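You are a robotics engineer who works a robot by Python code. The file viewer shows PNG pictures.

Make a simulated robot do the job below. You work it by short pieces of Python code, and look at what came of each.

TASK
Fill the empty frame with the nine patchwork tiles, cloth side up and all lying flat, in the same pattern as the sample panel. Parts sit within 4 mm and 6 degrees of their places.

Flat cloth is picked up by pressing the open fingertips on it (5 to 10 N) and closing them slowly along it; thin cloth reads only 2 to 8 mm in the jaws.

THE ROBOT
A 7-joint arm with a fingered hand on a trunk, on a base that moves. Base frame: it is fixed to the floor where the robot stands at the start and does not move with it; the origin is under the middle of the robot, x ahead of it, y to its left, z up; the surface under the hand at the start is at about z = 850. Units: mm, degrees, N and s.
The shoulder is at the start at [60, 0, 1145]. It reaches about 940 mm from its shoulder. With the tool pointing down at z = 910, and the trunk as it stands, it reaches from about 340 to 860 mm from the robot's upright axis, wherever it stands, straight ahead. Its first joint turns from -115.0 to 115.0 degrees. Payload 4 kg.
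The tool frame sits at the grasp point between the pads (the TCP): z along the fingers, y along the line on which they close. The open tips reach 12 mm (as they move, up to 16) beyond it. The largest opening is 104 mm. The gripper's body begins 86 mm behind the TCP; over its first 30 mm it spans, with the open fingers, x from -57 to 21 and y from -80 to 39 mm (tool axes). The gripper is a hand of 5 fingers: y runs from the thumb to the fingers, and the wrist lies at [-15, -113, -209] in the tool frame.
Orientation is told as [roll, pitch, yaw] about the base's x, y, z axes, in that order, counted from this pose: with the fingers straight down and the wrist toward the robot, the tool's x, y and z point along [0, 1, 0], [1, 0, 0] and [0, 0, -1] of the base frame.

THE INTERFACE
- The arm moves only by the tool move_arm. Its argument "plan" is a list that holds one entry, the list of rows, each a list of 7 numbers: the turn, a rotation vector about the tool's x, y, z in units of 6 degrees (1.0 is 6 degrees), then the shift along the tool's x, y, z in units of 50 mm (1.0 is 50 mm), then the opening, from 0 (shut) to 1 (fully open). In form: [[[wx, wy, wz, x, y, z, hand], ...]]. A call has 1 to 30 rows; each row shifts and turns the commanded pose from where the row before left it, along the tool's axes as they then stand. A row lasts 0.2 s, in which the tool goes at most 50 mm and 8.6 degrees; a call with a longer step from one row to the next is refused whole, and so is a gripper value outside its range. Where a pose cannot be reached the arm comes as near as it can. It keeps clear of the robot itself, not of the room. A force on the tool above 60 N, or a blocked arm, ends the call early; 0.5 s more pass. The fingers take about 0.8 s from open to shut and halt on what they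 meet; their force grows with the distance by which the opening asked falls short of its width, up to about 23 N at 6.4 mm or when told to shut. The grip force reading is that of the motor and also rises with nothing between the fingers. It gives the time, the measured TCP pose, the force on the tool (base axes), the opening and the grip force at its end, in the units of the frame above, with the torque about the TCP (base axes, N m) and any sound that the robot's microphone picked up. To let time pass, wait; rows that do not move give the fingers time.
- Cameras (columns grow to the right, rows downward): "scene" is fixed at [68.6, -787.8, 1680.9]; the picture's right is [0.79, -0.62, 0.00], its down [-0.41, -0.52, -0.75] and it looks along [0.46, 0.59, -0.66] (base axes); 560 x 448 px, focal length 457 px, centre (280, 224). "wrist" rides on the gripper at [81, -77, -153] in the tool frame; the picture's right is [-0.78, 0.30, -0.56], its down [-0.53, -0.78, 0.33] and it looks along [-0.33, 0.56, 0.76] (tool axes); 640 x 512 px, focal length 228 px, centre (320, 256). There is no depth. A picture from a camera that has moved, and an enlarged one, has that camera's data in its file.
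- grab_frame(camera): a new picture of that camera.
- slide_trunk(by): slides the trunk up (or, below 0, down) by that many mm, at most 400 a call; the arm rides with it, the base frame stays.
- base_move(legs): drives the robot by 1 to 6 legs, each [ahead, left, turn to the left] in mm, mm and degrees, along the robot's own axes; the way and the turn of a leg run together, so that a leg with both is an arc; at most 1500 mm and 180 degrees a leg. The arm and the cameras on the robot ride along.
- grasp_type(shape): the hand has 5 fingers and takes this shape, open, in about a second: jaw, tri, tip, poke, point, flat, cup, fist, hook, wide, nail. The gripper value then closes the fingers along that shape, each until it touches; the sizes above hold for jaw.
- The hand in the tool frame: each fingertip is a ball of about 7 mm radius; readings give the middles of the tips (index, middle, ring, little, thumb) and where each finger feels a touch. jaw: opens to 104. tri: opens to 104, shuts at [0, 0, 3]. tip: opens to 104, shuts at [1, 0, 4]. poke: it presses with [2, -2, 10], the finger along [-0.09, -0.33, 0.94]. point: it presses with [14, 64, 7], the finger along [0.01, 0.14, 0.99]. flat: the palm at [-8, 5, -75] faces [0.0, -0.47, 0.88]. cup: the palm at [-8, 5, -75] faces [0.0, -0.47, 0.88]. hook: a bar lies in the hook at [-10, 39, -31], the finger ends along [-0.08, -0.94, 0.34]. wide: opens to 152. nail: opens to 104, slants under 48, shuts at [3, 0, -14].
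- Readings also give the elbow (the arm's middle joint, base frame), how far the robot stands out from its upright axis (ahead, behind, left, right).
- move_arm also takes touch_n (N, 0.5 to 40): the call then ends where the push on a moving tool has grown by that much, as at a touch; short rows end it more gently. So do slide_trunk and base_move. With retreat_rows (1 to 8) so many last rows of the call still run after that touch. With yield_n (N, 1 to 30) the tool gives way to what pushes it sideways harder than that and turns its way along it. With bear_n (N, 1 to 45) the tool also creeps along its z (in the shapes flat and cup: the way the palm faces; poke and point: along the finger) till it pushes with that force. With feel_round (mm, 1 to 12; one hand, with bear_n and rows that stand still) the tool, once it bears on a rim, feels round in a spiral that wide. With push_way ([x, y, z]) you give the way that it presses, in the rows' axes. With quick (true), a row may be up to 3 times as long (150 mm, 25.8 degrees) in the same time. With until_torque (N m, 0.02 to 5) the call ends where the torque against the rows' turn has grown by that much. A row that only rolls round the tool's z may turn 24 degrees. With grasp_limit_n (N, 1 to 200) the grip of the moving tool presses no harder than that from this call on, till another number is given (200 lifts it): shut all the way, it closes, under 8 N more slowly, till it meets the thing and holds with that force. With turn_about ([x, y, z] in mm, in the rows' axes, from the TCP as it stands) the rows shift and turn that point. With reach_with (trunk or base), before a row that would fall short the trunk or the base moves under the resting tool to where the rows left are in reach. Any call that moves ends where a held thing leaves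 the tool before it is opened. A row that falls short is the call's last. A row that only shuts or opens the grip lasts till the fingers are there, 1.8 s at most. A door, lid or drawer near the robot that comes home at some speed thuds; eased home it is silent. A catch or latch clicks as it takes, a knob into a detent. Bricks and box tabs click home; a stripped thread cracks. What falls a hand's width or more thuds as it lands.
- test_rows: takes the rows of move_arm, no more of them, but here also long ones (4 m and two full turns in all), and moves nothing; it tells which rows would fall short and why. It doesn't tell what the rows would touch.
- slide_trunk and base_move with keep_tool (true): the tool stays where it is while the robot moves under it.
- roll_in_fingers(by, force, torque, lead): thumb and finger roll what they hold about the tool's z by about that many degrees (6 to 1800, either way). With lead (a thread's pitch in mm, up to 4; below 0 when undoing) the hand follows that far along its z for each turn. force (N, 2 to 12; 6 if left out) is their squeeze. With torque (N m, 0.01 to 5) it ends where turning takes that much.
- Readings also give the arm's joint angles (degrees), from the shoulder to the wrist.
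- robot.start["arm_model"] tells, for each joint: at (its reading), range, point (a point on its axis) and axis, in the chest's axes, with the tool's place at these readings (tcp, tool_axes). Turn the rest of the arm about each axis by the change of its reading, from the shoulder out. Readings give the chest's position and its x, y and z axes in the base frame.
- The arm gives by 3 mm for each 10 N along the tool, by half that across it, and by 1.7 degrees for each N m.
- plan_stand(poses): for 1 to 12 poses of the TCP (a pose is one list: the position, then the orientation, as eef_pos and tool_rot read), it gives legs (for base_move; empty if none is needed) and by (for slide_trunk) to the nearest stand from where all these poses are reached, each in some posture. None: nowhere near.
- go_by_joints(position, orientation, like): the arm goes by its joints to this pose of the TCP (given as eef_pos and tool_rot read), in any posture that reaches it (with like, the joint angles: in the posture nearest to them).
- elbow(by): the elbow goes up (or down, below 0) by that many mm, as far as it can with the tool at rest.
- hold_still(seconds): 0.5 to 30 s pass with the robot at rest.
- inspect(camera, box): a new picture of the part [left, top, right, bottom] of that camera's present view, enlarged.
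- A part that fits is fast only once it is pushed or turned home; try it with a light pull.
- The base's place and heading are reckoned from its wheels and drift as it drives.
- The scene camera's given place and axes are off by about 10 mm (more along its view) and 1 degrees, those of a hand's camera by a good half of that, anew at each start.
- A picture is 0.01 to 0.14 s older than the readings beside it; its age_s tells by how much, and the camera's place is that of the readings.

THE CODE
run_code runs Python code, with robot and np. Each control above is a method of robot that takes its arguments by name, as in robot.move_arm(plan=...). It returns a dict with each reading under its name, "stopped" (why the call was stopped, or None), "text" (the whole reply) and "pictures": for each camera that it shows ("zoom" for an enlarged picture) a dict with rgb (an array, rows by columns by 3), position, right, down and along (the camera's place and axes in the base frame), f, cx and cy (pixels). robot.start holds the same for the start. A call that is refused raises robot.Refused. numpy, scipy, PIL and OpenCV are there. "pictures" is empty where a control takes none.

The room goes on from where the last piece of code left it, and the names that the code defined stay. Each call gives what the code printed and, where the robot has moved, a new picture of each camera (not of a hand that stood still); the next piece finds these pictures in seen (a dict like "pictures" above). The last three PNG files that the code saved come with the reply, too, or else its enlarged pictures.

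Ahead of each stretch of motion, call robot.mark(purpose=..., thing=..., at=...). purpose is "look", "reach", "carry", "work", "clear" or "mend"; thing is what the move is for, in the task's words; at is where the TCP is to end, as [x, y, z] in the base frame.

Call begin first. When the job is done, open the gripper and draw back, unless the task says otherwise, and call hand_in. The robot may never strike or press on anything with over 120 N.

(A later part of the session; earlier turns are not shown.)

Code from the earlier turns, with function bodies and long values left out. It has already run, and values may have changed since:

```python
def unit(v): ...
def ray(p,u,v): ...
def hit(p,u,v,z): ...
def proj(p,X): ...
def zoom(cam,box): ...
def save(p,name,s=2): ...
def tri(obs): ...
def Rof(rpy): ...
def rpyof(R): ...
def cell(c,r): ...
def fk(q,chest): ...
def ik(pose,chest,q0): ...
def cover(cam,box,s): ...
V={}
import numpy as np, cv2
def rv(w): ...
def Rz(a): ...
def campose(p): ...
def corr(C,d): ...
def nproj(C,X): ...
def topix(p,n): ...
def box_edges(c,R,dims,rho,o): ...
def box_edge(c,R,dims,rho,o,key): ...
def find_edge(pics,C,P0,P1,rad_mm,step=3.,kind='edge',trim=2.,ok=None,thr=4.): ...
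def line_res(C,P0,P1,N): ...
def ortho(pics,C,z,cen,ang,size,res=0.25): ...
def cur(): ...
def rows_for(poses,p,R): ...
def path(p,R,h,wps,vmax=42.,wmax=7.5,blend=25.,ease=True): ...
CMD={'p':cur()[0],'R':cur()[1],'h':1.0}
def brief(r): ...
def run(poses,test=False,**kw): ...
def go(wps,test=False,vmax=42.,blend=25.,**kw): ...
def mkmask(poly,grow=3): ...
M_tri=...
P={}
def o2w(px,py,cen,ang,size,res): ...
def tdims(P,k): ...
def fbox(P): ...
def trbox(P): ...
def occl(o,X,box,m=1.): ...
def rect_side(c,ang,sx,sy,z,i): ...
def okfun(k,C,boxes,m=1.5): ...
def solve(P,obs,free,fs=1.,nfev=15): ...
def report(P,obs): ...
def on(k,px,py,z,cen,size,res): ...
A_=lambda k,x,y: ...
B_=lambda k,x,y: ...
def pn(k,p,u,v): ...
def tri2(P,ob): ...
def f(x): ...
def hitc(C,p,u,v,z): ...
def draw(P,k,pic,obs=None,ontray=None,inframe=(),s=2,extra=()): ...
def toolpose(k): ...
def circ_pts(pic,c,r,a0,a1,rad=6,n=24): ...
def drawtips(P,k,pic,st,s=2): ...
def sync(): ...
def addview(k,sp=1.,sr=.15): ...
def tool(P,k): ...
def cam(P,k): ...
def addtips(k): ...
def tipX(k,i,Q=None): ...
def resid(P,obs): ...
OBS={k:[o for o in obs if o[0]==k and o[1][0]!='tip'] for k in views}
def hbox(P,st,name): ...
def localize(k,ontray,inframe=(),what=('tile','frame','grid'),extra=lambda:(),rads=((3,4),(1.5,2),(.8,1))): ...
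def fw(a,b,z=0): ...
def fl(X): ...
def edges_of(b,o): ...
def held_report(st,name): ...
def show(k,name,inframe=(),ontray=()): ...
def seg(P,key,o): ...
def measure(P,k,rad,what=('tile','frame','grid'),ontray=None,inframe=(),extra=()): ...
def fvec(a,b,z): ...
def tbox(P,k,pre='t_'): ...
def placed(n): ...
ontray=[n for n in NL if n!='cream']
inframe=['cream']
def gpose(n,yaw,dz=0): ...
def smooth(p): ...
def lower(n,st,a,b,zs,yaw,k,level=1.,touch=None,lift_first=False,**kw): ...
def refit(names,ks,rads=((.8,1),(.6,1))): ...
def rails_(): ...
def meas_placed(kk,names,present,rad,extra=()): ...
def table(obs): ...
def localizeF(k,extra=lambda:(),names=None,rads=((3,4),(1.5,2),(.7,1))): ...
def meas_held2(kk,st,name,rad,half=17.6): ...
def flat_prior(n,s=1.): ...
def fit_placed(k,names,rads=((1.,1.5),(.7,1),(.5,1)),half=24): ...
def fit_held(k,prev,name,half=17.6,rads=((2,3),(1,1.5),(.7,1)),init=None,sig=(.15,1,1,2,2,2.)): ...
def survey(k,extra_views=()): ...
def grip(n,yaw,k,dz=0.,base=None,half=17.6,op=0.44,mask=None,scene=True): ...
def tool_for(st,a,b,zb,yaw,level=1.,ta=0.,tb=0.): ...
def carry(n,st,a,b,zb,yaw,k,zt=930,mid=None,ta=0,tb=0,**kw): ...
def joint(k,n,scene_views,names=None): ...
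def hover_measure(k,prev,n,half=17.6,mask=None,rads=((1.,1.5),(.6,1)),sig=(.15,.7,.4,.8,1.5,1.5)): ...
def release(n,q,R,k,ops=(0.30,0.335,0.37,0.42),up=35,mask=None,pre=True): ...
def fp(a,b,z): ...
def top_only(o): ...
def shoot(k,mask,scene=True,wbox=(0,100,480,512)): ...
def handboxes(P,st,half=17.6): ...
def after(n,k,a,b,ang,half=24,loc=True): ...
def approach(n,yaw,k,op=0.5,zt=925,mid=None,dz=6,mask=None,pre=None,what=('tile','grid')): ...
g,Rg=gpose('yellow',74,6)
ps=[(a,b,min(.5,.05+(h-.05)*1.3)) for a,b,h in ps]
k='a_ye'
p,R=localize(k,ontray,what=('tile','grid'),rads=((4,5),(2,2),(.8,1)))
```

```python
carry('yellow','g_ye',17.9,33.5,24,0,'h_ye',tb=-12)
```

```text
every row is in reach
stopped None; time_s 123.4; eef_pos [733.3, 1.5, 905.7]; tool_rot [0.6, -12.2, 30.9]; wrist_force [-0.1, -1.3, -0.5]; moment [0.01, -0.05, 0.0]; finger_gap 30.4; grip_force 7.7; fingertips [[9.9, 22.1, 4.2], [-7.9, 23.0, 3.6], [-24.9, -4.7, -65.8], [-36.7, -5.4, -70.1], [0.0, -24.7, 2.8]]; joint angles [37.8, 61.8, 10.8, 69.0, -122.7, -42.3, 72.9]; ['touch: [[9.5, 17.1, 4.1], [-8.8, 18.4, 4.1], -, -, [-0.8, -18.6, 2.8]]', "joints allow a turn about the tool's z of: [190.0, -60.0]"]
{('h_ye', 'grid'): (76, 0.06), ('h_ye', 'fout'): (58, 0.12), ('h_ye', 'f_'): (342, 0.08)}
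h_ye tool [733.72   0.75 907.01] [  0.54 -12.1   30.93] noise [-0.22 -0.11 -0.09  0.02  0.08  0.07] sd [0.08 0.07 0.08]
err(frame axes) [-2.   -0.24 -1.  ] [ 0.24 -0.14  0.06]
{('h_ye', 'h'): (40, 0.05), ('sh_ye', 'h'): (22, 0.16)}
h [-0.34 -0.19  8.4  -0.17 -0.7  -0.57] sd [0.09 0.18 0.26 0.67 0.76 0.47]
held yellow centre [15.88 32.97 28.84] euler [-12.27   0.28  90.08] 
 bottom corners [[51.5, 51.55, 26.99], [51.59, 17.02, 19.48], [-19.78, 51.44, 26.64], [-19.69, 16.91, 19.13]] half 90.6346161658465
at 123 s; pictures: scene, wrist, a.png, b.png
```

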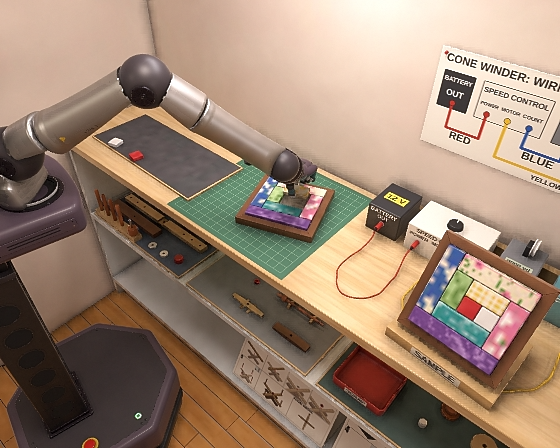

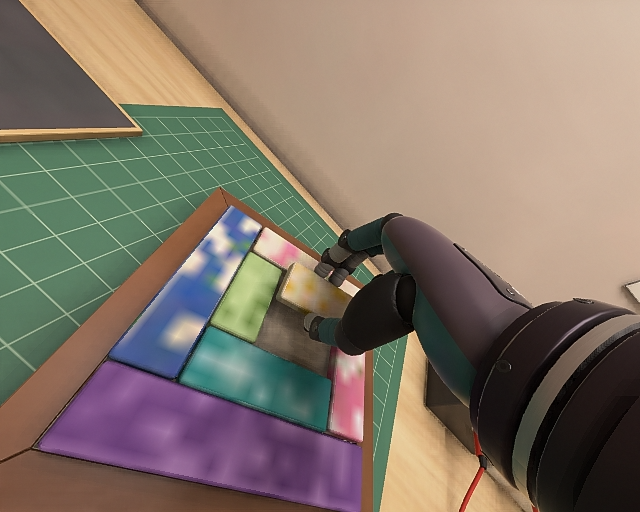

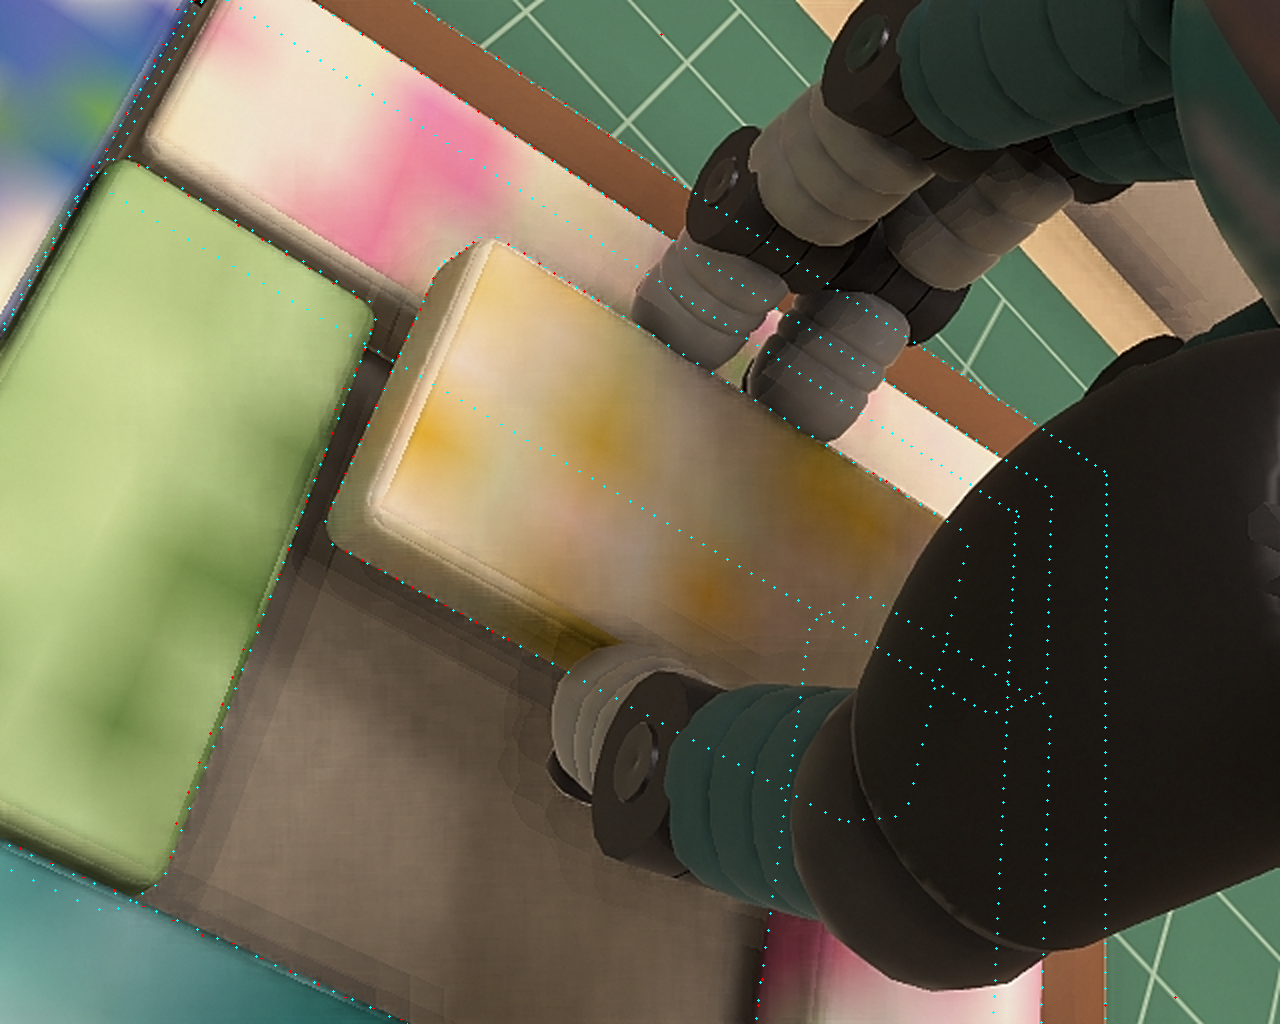

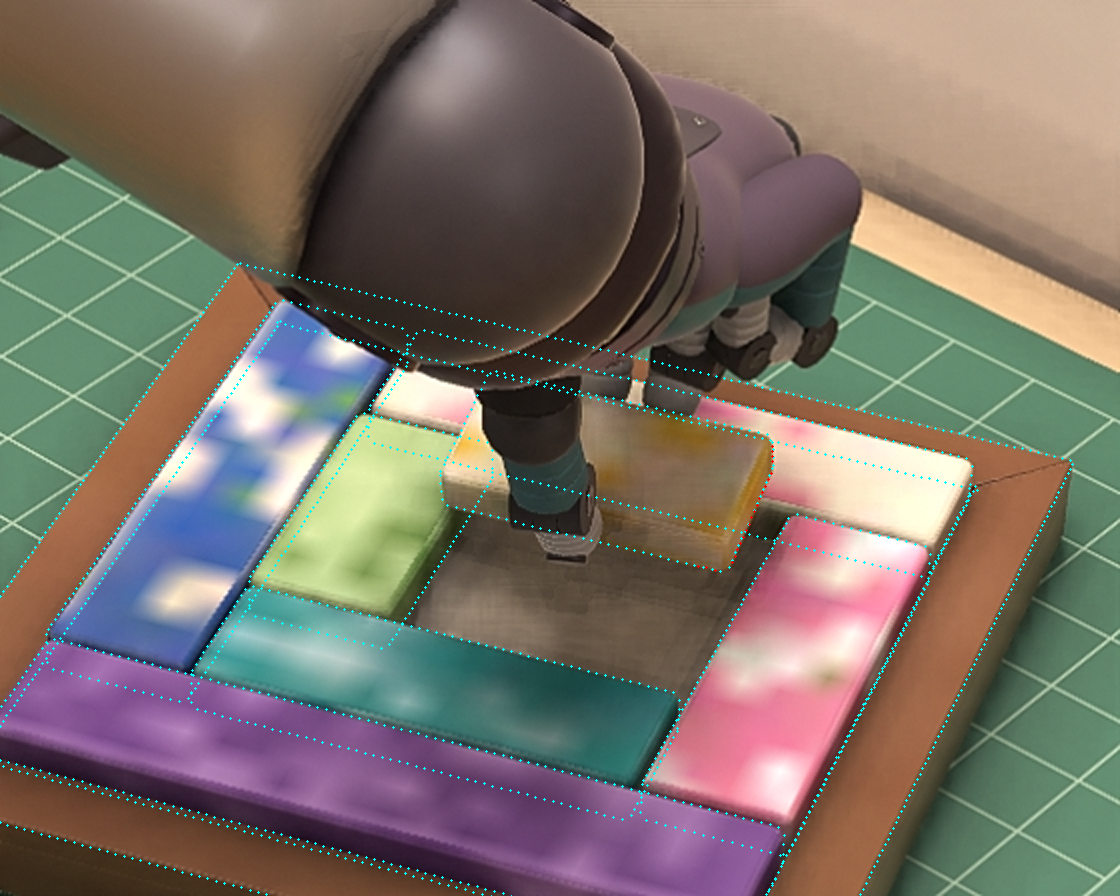

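```python
def lower(n,st,a,b,zs,yaw,k,level=1.,touch=None,ta=0,tb=0,**kw):
    poses=[(*tool_for(st,a,b,z,yaw,level,ta,tb),0) for z in zs]
    robot.mark(purpose='carry',thing=n+' tile',at=poses[-1][0].tolist())
    run(poses,**({} if touch is None else {'touch_n':touch}))
    hover_measure(k,st,n,**kw)
lower('yellow','h_ye',17.9,33.6,[21.5,20.2],0,'i_ye',tb=-12)
```

```text
stopped None; time_s 124.3; eef_pos [735.4, -1.5, 903.6]; tool_rot [0.6, -12.2, 30.9]; wrist_force [0.9, 0.7, -0.9]; moment [-0.03, -0.02, 0.01]; finger_gap 30.7; grip_force 8.7; fingertips [[9.9, 22.1, 4.2], [-7.9, 23.0, 3.6], [-24.9, -4.7, -65.8], [-36.7, -5.4, -70.1], [0.0, -24.7, 2.8]]; joint angles [37.6, 62.5, 10.5, 68.0, -122.7, -42.6, 73.0]; ['touch: [[9.2, 17.3, 4.1], [-9.3, 17.7, 4.6], -, -, [1.2, -18.2, 3.1]]', "joints allow a turn about the tool's z of: [190.0, -60.0]"]
{('i_ye', 'grid'): (75, 0.05), ('i_ye', 'fout'): (102, 0.1), ('i_ye', 'f_'): (357, 0.09)}
i_ye tool [735.51  -1.74 904.13] [  0.55 -12.1   30.9 ] noise [-0.02 -1.18 -0.44  0.02  0.07 -0.02] sd [0.07 0.06 0.07]
err(frame axes) [ 1.   -0.44 -0.17] [-0.27 -0.27  0.11]
{('i_ye', 'h'): (39, 0.06), ('si_ye', 'h'): (22, 0.19)}
h [-0.34 -0.21  8.44 -0.29 -0.74 -0.29] sd [0.09 0.18 0.26 0.67 0.75 0.47]
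held yellow centre [18.93 33.2  25.92] euler [-12.4    0.24  89.77] 
 bottom corners [[54.65, 51.58, 24.09], [54.55, 17.06, 16.5], [-16.62, 51.87, 23.79], [-16.73, 17.35, 16.2]] half 90.6346161658465
at 124 s; pictures: scene, wrist, a.png, b.png
```

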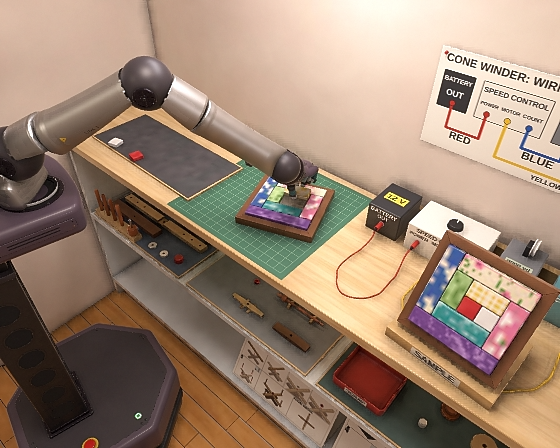

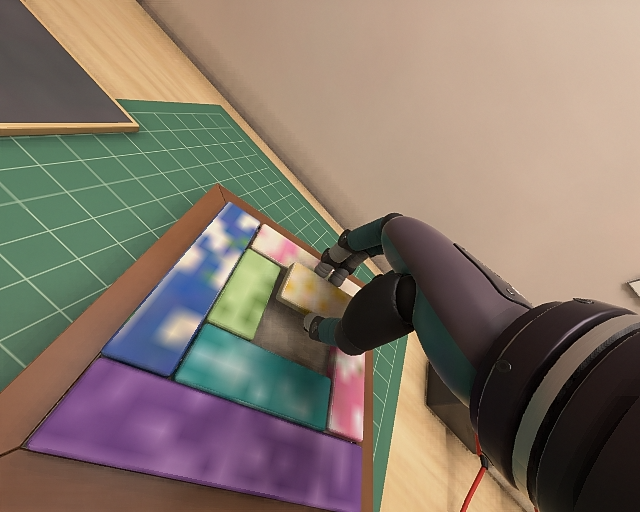

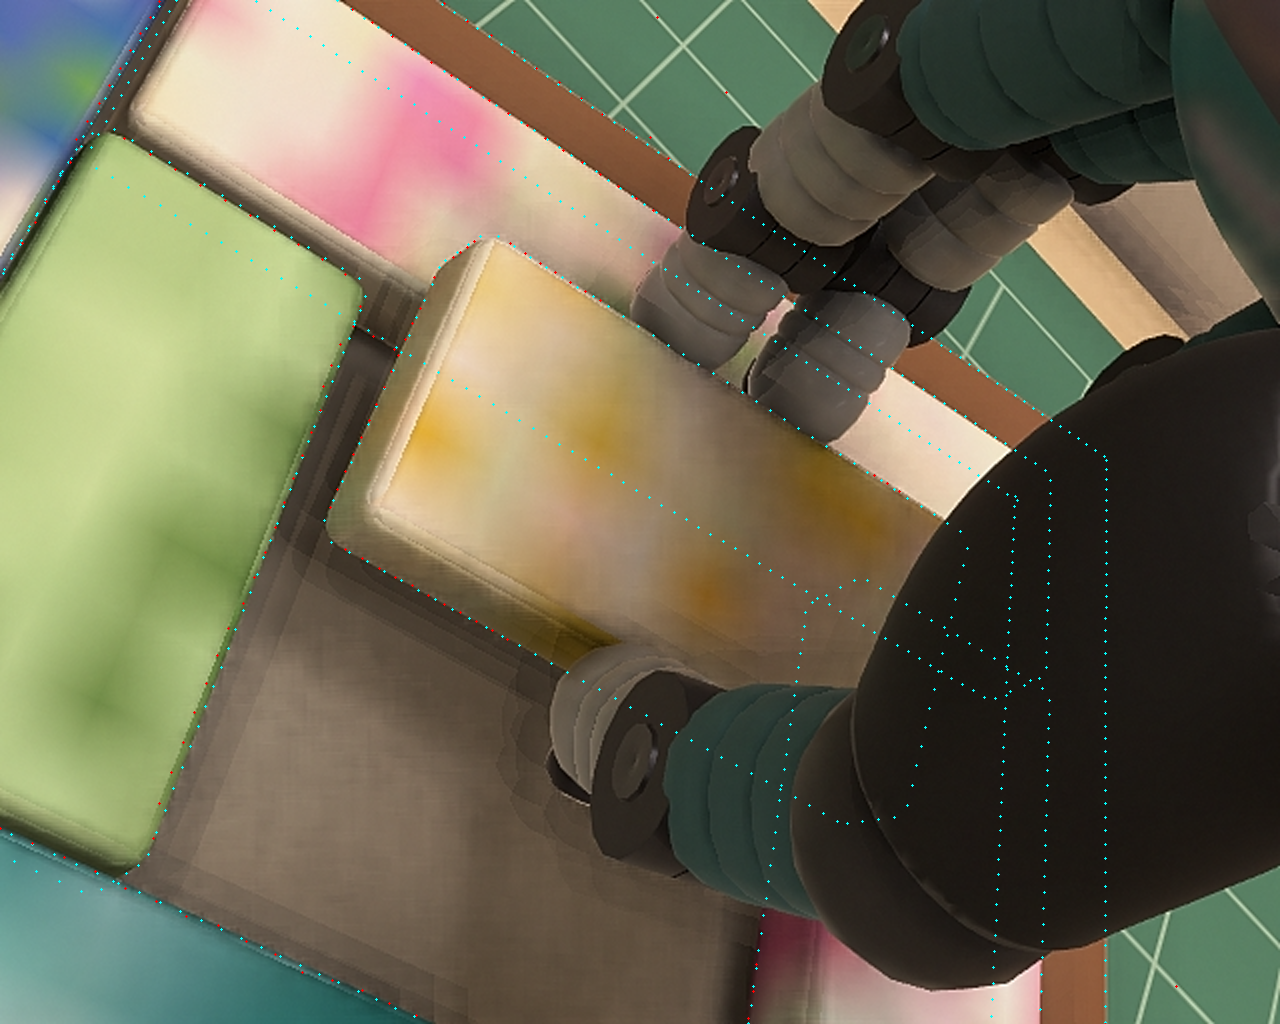

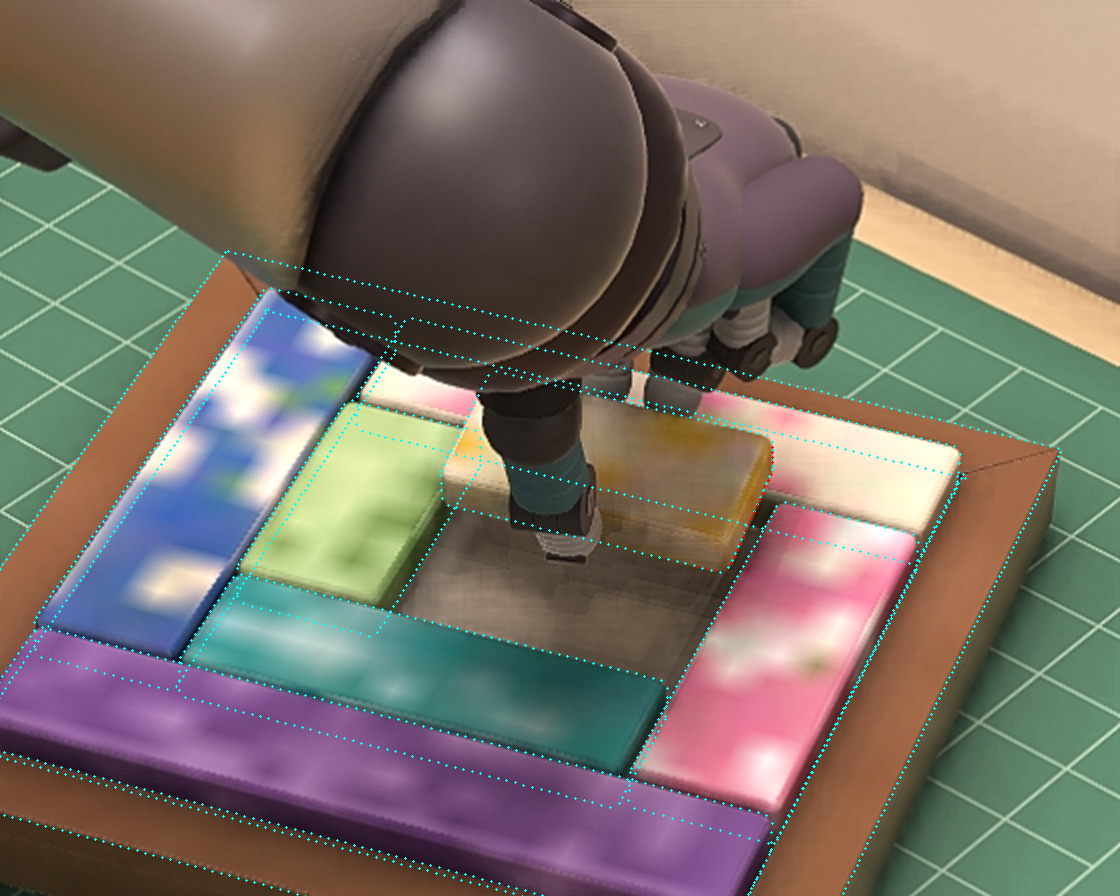

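```python
lower('yellow','i_ye',18.0,34.2,[19.6,18.3,15.5,12.5,10.5],0,'j_ye',tb=-12,touch=2.5)
```

```text
stopped None; time_s 125.7; eef_pos [735.3, -0.4, 894.4]; tool_rot [1.0, -11.6, 30.8]; wrist_force [0.7, -0.6, -0.5]; moment [0.01, 0.02, 0.03]; finger_gap 31.0; grip_force 7.4; fingertips [[9.9, 22.1, 4.2], [-7.9, 23.0, 3.6], [-24.9, -4.7, -65.8], [-36.7, -5.4, -70.1], [1.2, -24.3, 3.3]]; joint angles [37.0, 63.6, 9.9, 67.3, -122.8, -42.5, 73.4]; ['touch: [[9.5, 16.6, 4.3], [-9.2, 17.2, 3.9], -, -, [-0.8, -17.8, 3.7]]', "joints allow a turn about the tool's z of: [180.0, -60.0]"]
{('j_ye', 'grid'): (72, 0.05), ('j_ye', 'fout'): (101, 0.09), ('j_ye', 'f_'): (348, 0.1)}
j_ye tool [735.88  -0.65 894.85] [  0.9  -11.42  30.87] noise [-0.64  1.62 -1.35 -0.01  0.02 -0.06] sd [0.07 0.06 0.07]
err(frame axes) [ 0.15 -0.18  0.21] [ 0.1   0.28 -0.21]
{('j_ye', 'h'): (36, 0.07), ('sj_ye', 'h'): (20, 0.07)}
h [-0.33 -0.38  8.51 -0.16 -0.33  0.73] sd [0.09 0.18 0.27 0.69 0.85 0.53]
held yellow centre [18.13 33.83 16.51] euler [-11.58  -0.7   88.9 ] 
 bottom corners [[54.09, 51.64, 13.83], [53.34, 17.03, 6.74], [-17.17, 53.01, 14.7], [-17.92, 18.4, 7.61]] half 90.6346161658465
at 126 s; pictures: scene, wrist, a.png, b.png
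```

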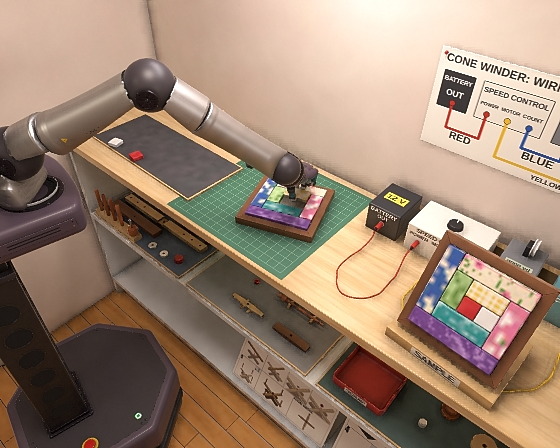

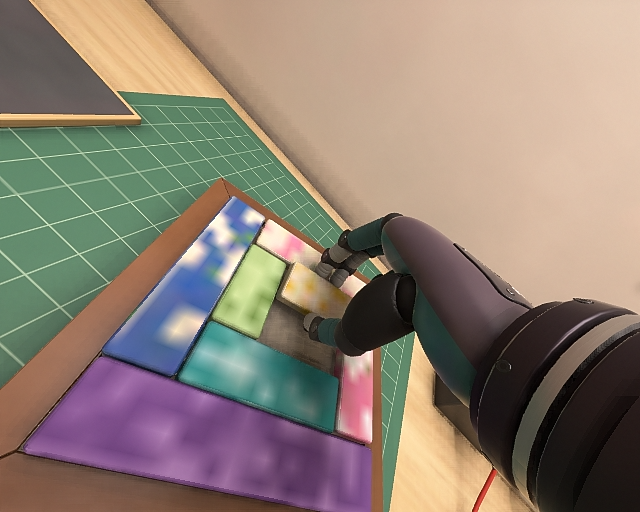

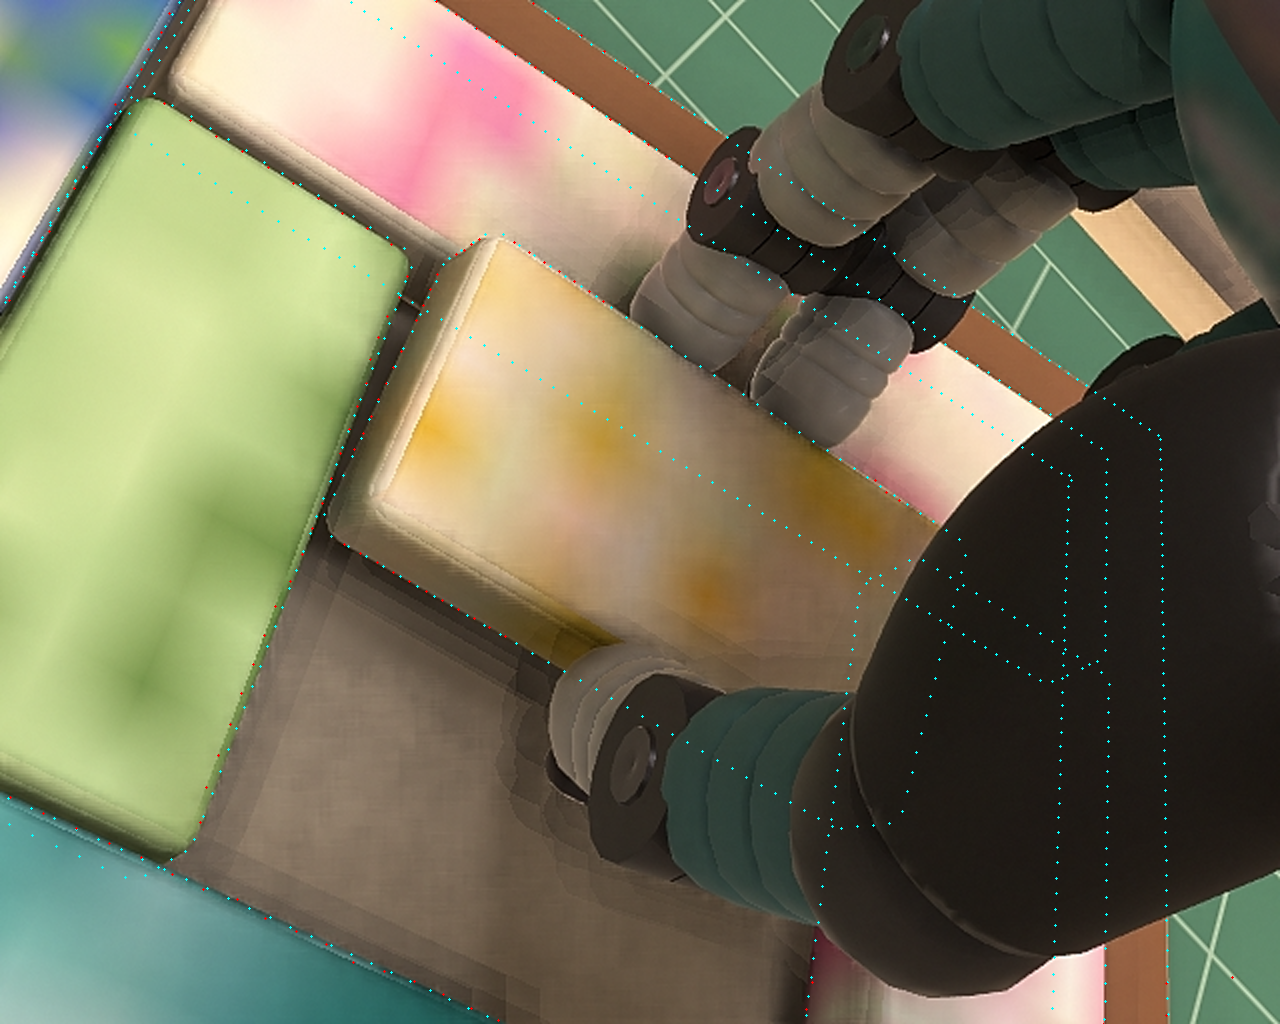

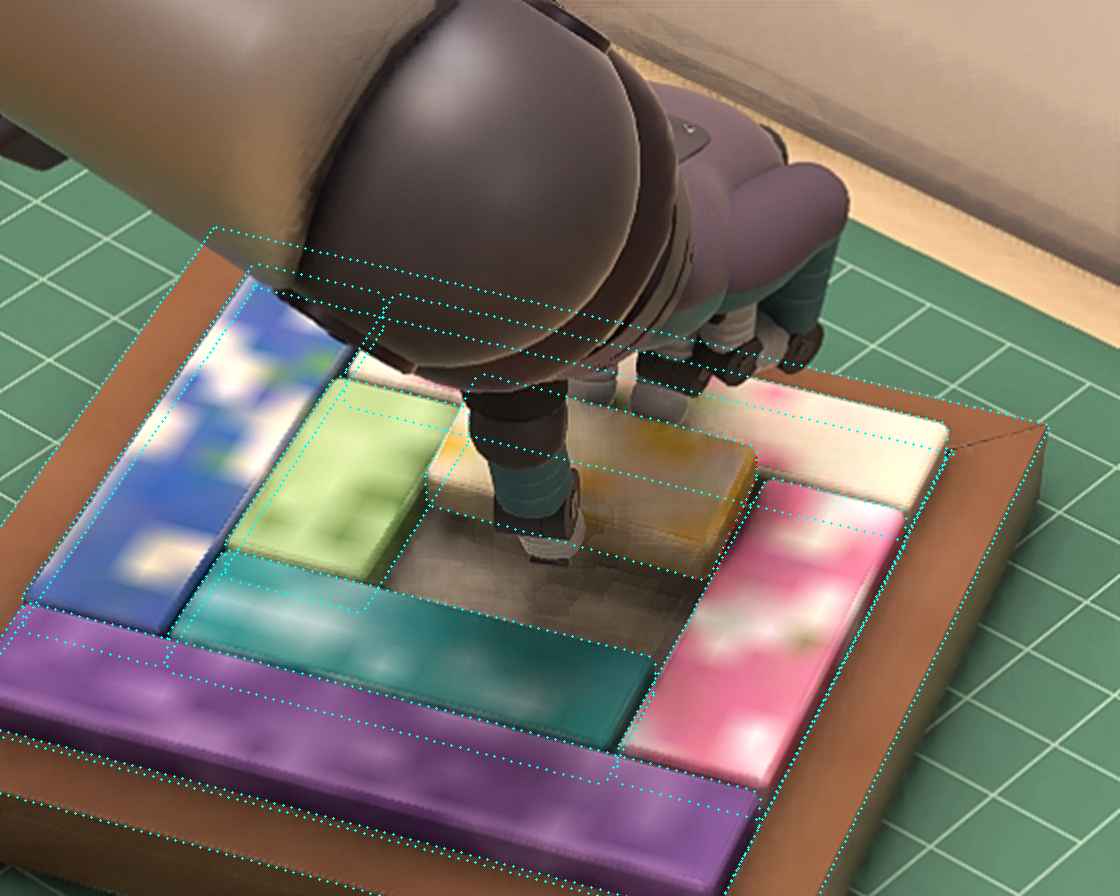

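```python
q,R=tool_for('j_ye',18.0,35.0,7.0,0,1.,0,-12)
robot.mark(purpose='carry',thing='yellow tile',at=q.tolist())
qm=(q+CMD['p'])/2
run([(qm,R,0),(q,R,0),(q,R,0),(q,R,0.30),(q,R,0.335),(q,R,0.37),(q,R,0.37)])
k='r_ye';shoot(k,M_tri,wbox=(0,60,480,512))
p,R=localizeF(k,extra=lambda:[(fw(18,36,P['frame'][6]+7.5),Rz(P['frame'][2]),np.array([40,76,16.]))]);print('err',fl(p)-fl(CMD['p']),fl(p));CMD['p'],CMD['R']=p,R
after('yellow',k,18,36.3,90,half=20,loc=False)
```

```text
stopped None; time_s 127.3; eef_pos [736.6, 0.0, 889.8]; tool_rot [0.2, -11.8, 32.0]; wrist_force [0.4, 0.8, 0.9]; moment [0.0, -0.01, -0.01]; finger_gap 36.8; grip_force 0.0; fingertips [[9.3, 25.2, 4.0], [-8.6, 25.7, 4.3], [-24.9, -4.7, -65.8], [-36.7, -5.4, -70.1], [0.0, -26.9, 3.1]]; joint angles [37.2, 64.1, 10.2, 67.0, -122.8, -42.6, 71.8]; ['mean force: [-0.52, -0.26, 0.7]', "joints allow a turn about the tool's z of: [190.0, -60.0]"]
{('r_ye', 'grid'): (71, 0.05), ('r_ye', 'fout'): (96, 0.07), ('r_ye', 'f_'): (326, 0.14)}
r_ye tool [736.46  -0.72 891.2 ] [  0.13 -11.73  32.03] noise [ 0.11  0.18 -0.1   0.09  0.13 -0.06] sd [0.07 0.06 0.07]
err [ 0.58 -0.64 -0.03] [18.29 32.98 21.29]
{('r_ye', 'f_'): (30, 0.03)}
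yellow centre [18.   35.78] ang -0.18 a[-17.70 53.69] b[18.00 53.56] corners [[53.7, 53.3, 1.5], [53.6, 18.0, 1.5], [-17.6, 53.6, 1.5], [-17.7, 18.2, 1.5]] sd [0.8  1.29 0.45 0.19 0.15 0.1 ]
at 127 s; pictures: scene, wrist, a.png, b.png
```

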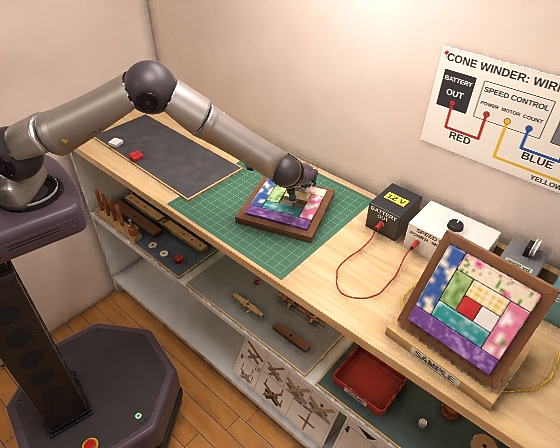

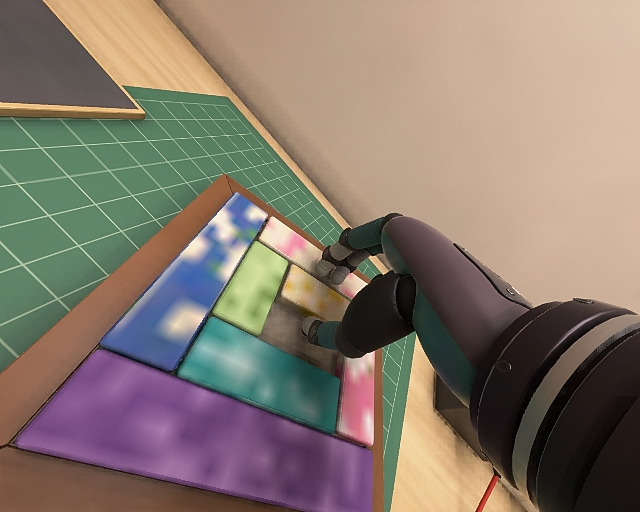

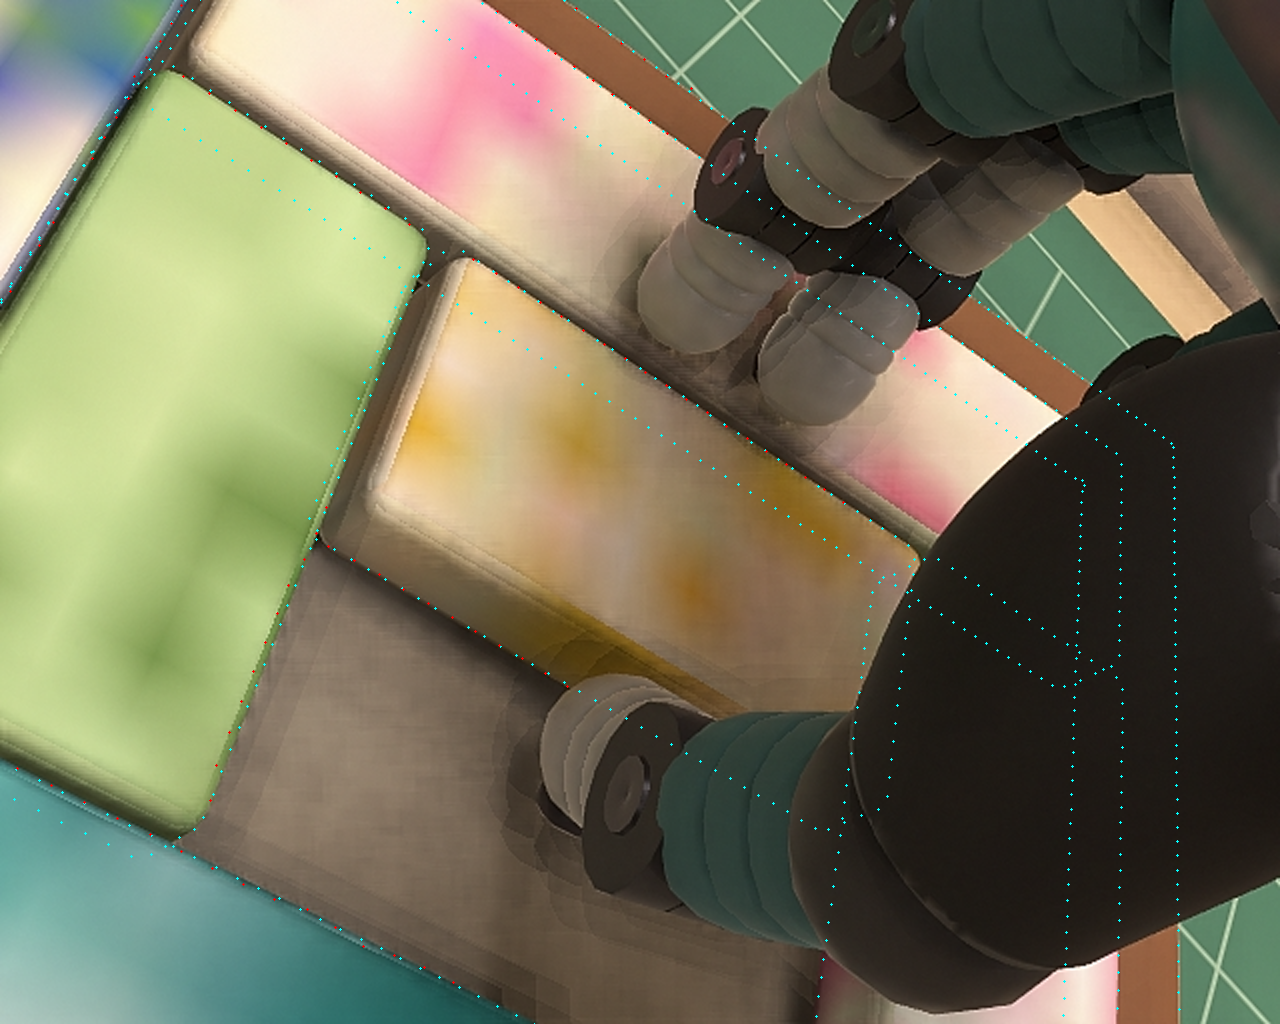

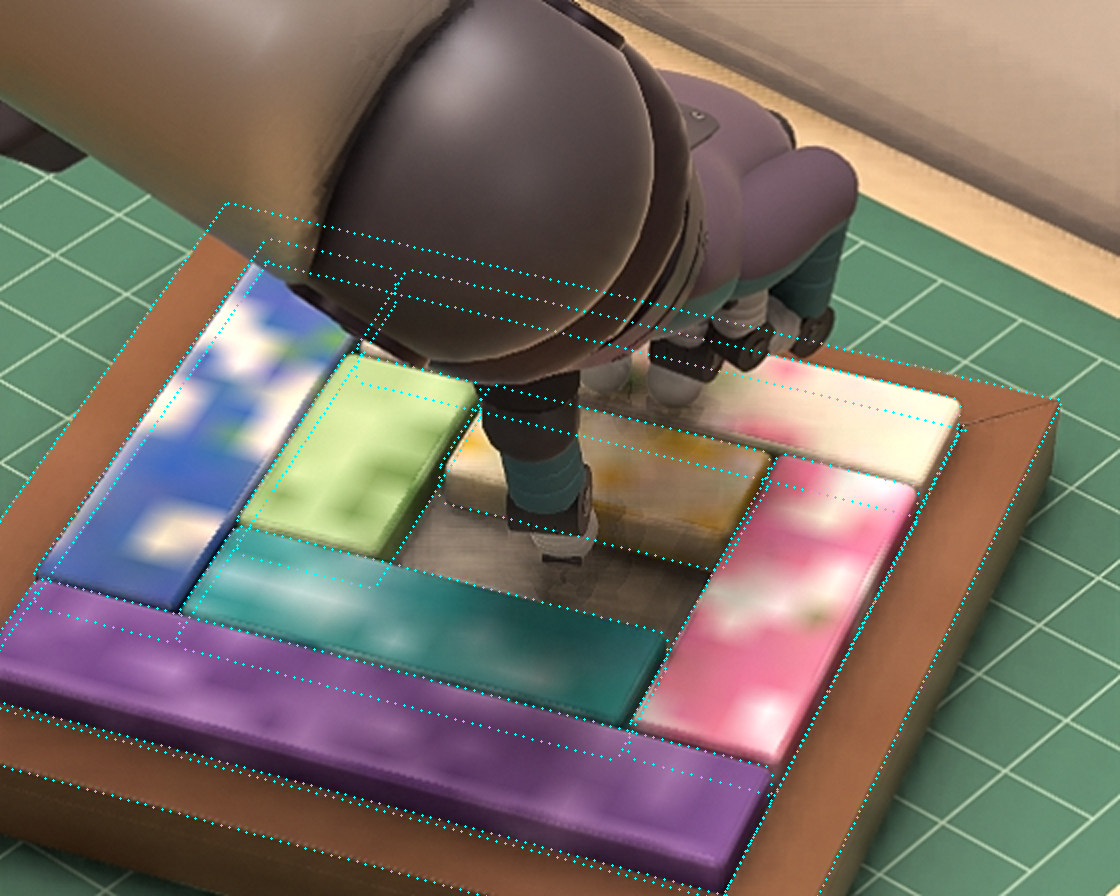

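```python
F=Rz(P['frame'][2]);Rt=F@rv([0,-2.2,0])@F.T@CMD['R'];z=CMD['p'][2]
poses=[(fw(18.3,35.3,z),Rt,0.37),(fw(18.3,37.2,z),Rt,0.37),(fw(18.3,38.6,z),Rt,0.37)]
robot.mark(purpose='work',thing='yellow tile',at=poses[-1][0].tolist())
r=run(poses,touch_n=2.0)
k='m_ye';shoot(k,M_tri,wbox=(0,60,480,512))
inframe.remove('yellow')
p,R=localizeF(k,extra=lambda:[(fw(18,36,P['frame'][6]+7.5),Rz(P['frame'][2]),np.array([40,76,16.]))],rads=((2,3),(1.5,2),(.7,1)));print('err',fl(p)-fl(CMD['p']),fl(p));CMD['p'],CMD['R']=p,R
after('yellow',k,18,37,90,half=20,loc=False)
```

```text
stopped None; time_s 128.6; eef_pos [740.8, 2.8, 890.8]; tool_rot [0.0, -14.2, 32.0]; wrist_force [-1.2, -0.4, 0.8]; moment [0.01, 0.05, 0.0]; finger_gap 38.7; grip_force 0.0; fingertips [[8.8, 26.2, 5.0], [-8.6, 25.7, 4.3], [-25.3, -6.7, -58.6], [-37.0, -7.7, -63.9], [0.0, -27.7, 2.9]]; joint angles [38.3, 64.9, 12.1, 67.2, -120.9, -42.2, 68.9]; ['touch: [-, -, -, -, [0.3, -20.4, 4.8]]', "joints allow a turn about the tool's z of: [40.0, -60.0]"]
{('m_ye', 'grid'): (70, 0.05), ('m_ye', 'fout'): (96, 0.07), ('m_ye', 'f_'): (310, 0.14)}
m_ye tool [740.86   3.05 890.73] [ -0.   -14.08  32.07] noise [-0.54  0.63 -0.45  0.12  0.05  0.01] sd [0.07 0.06 0.07]
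err [-0.94  0.1  -0.47] [17.36 38.7  20.82]
{('m_ye', 'f_'): (28, 0.05)}
yellow centre [18.   37.05] ang -0.15 a[-17.69 53.69] b[19.29 54.81] corners [[53.7, 54.6, 1.5], [53.6, 19.3, 1.5], [-17.6, 54.8, 1.5], [-17.7, 19.5, 1.5]] sd [0.8  1.29 0.48 0.19 0.15 0.1 ]
at 129 s; pictures: scene, wrist, a.png, b.png
```

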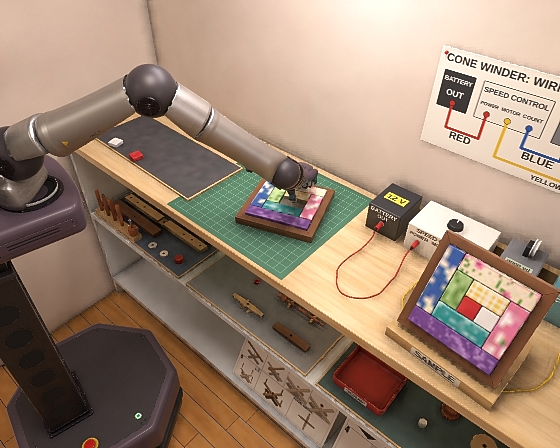

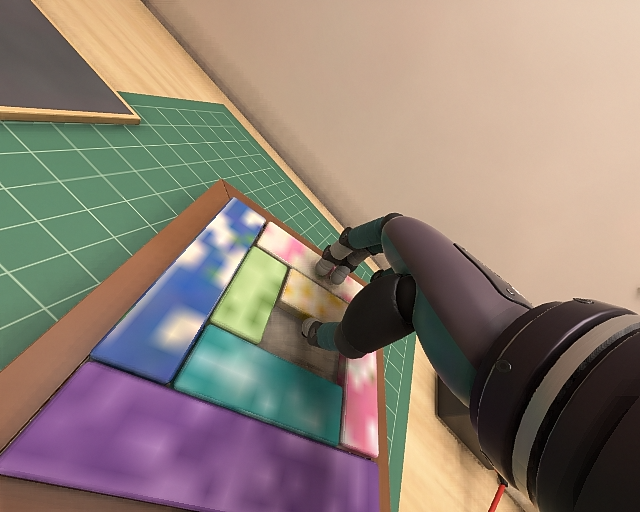

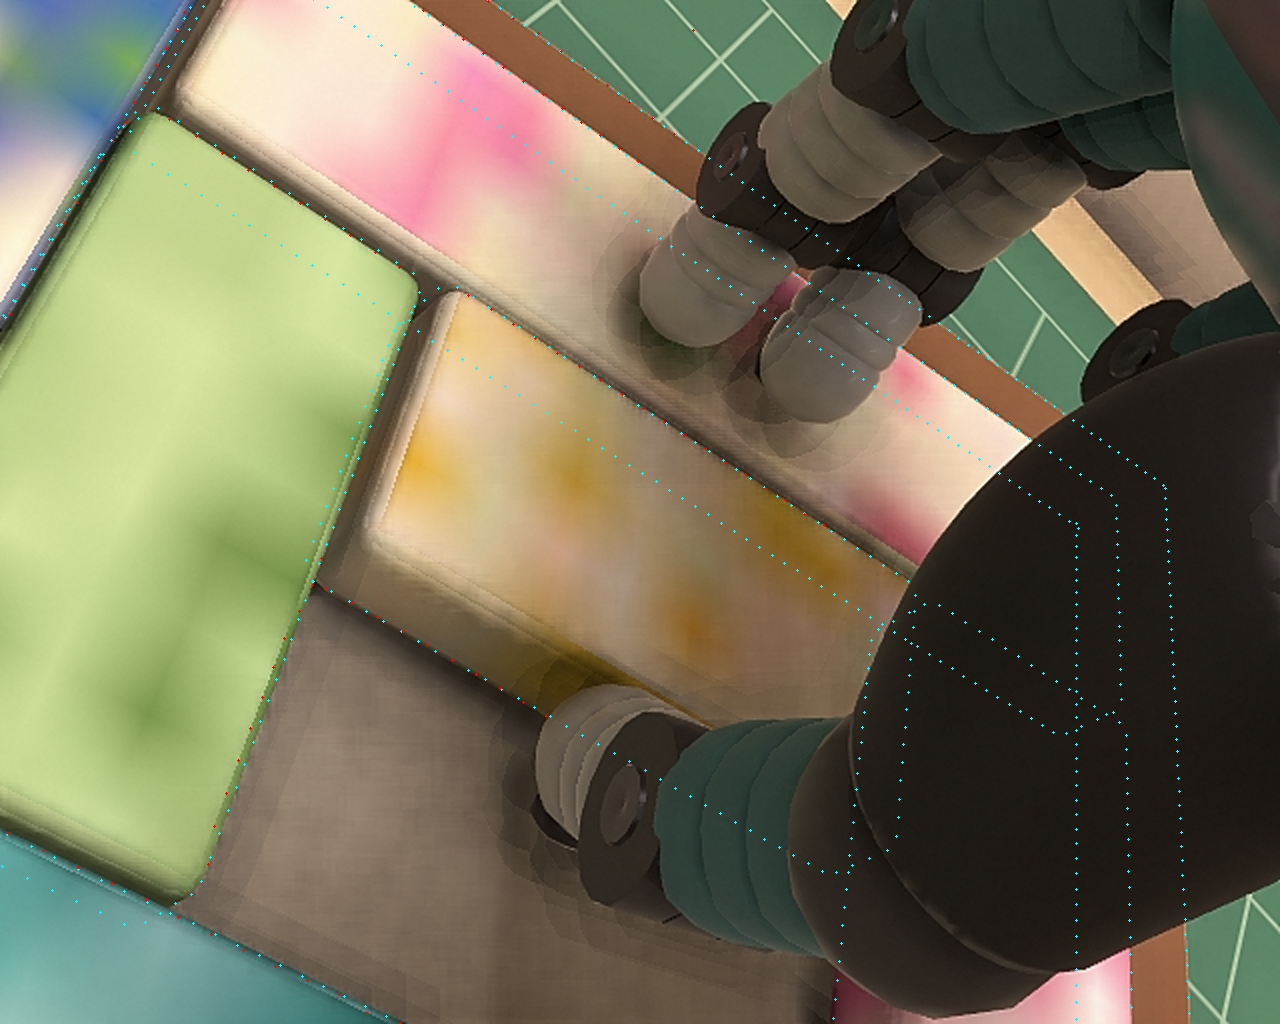

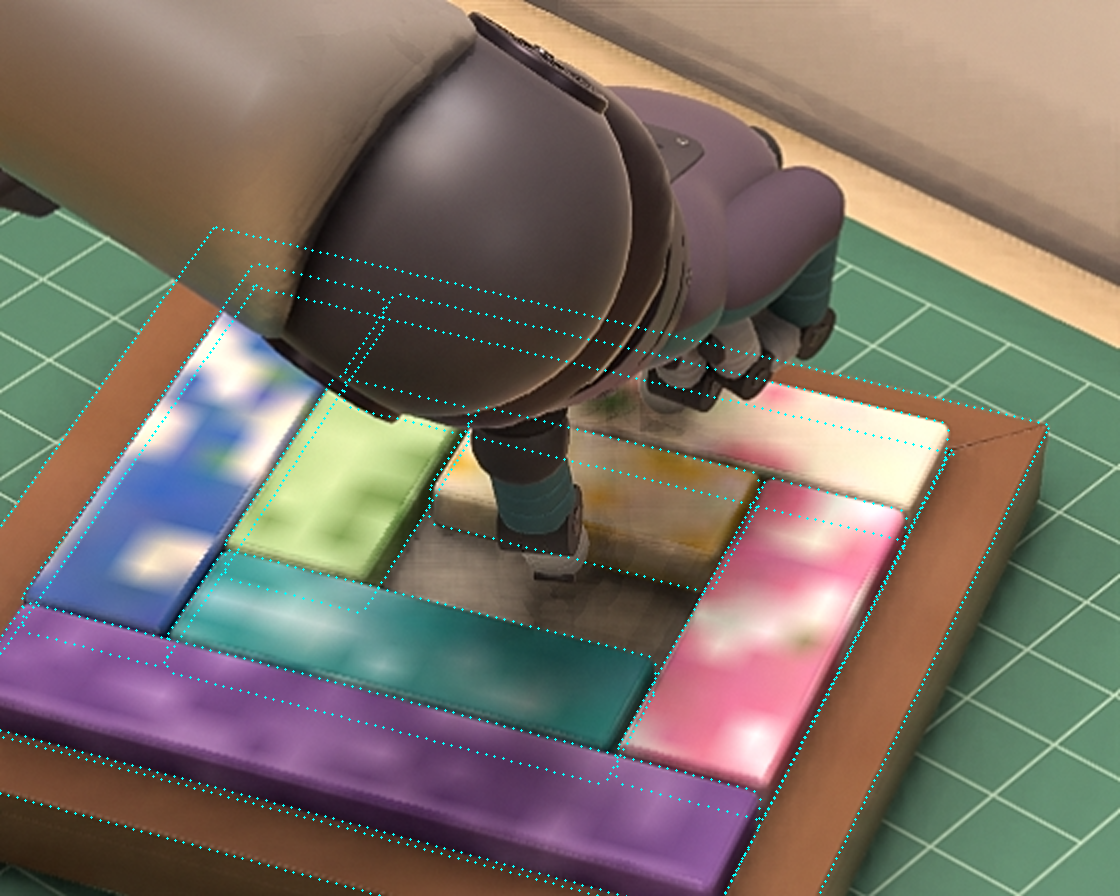

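```python
p=CMD['p'];R=CMD['R'];h=CMD['h']
def plan_to(n,yaw,back,op=.5,zt=925):
    p=CMD['p'];R=CMD['R'];h=CMD['h'];g,Rg=gpose(n,yaw,6)
    p1=p+back*.6+[0,0,.5];p2=p+back+[0,0,8]
    return [(p1,R,h),(p2,R,h)]+path(p2,R,h,[(np.array([p2[0],p2[1],zt+3]),R,h),(np.array([g[0],g[1],zt]),Rg,op),(g+[0,0,14],Rg,op),(g,Rg,op)])
def test_chain(wps):
    return robot.test_rows(plan=[rows_for(wps,CMD['p'],CMD['R'])])['text']
for yaw in (26,-64):
    ps=plan_to('white',yaw,fvec(0,-4,0));print(yaw,len(ps),run(ps,test=True))
    g,Rg=gpose('white',yaw)
    hv,Rh=tool_for('g_ye',36,0,7,-90,0,-12,0)
    print(test_chain([(p+[0,0,40],R,.5),(g+[0,0,50],Rg,.5),(g,Rg,.5),(g+[0,0,50],Rg,.5),(hv+[0,0,40],Rh,.5),(hv,Rh,.5)]))
print(rpyof(Rh),fl(hv+Rh@[0,-25,3]),fl(hv+Rh@[0,25,3]))
```

```text
26 21 every row is in reach
fingertips at the last pose, as now bent (base frame): [[463.0, 624.0, 877.0], [471.0, 607.0, 877.0], [448.0, 578.0, 939.0], [453.0, 567.0, 945.0], [418.0, 591.0, 878.0]]
every row is in reach
fingertips at the last pose, as now bent (base frame): [[738.0, -49.0, 892.0], [723.0, -59.0, 892.0], [686.0, -28.0, 946.0], [674.0, -33.0, 951.0], [703.0, -8.0, 882.0]]
-64 21 every row is in reach
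fingertips at the last pose, as now bent (base frame): [[463.0, 584.0, 877.0], [447.0, 576.0, 877.0], [417.0, 598.0, 939.0], [406.0, 594.0, 945.0], [431.0, 628.0, 878.0]]
every row is in reach
fingertips at the last pose, as now bent (base frame): [[738.0, -49.0, 892.0], [723.0, -59.0, 892.0], [686.0, -28.0, 946.0], [674.0, -33.0, 951.0], [703.0, -8.0, 882.0]]
[  0.1  -12.   -59.13] [10.31  0.54 12.97] [59.21  0.12 23.37]
at 129 s; pictures: scene, wrist
```

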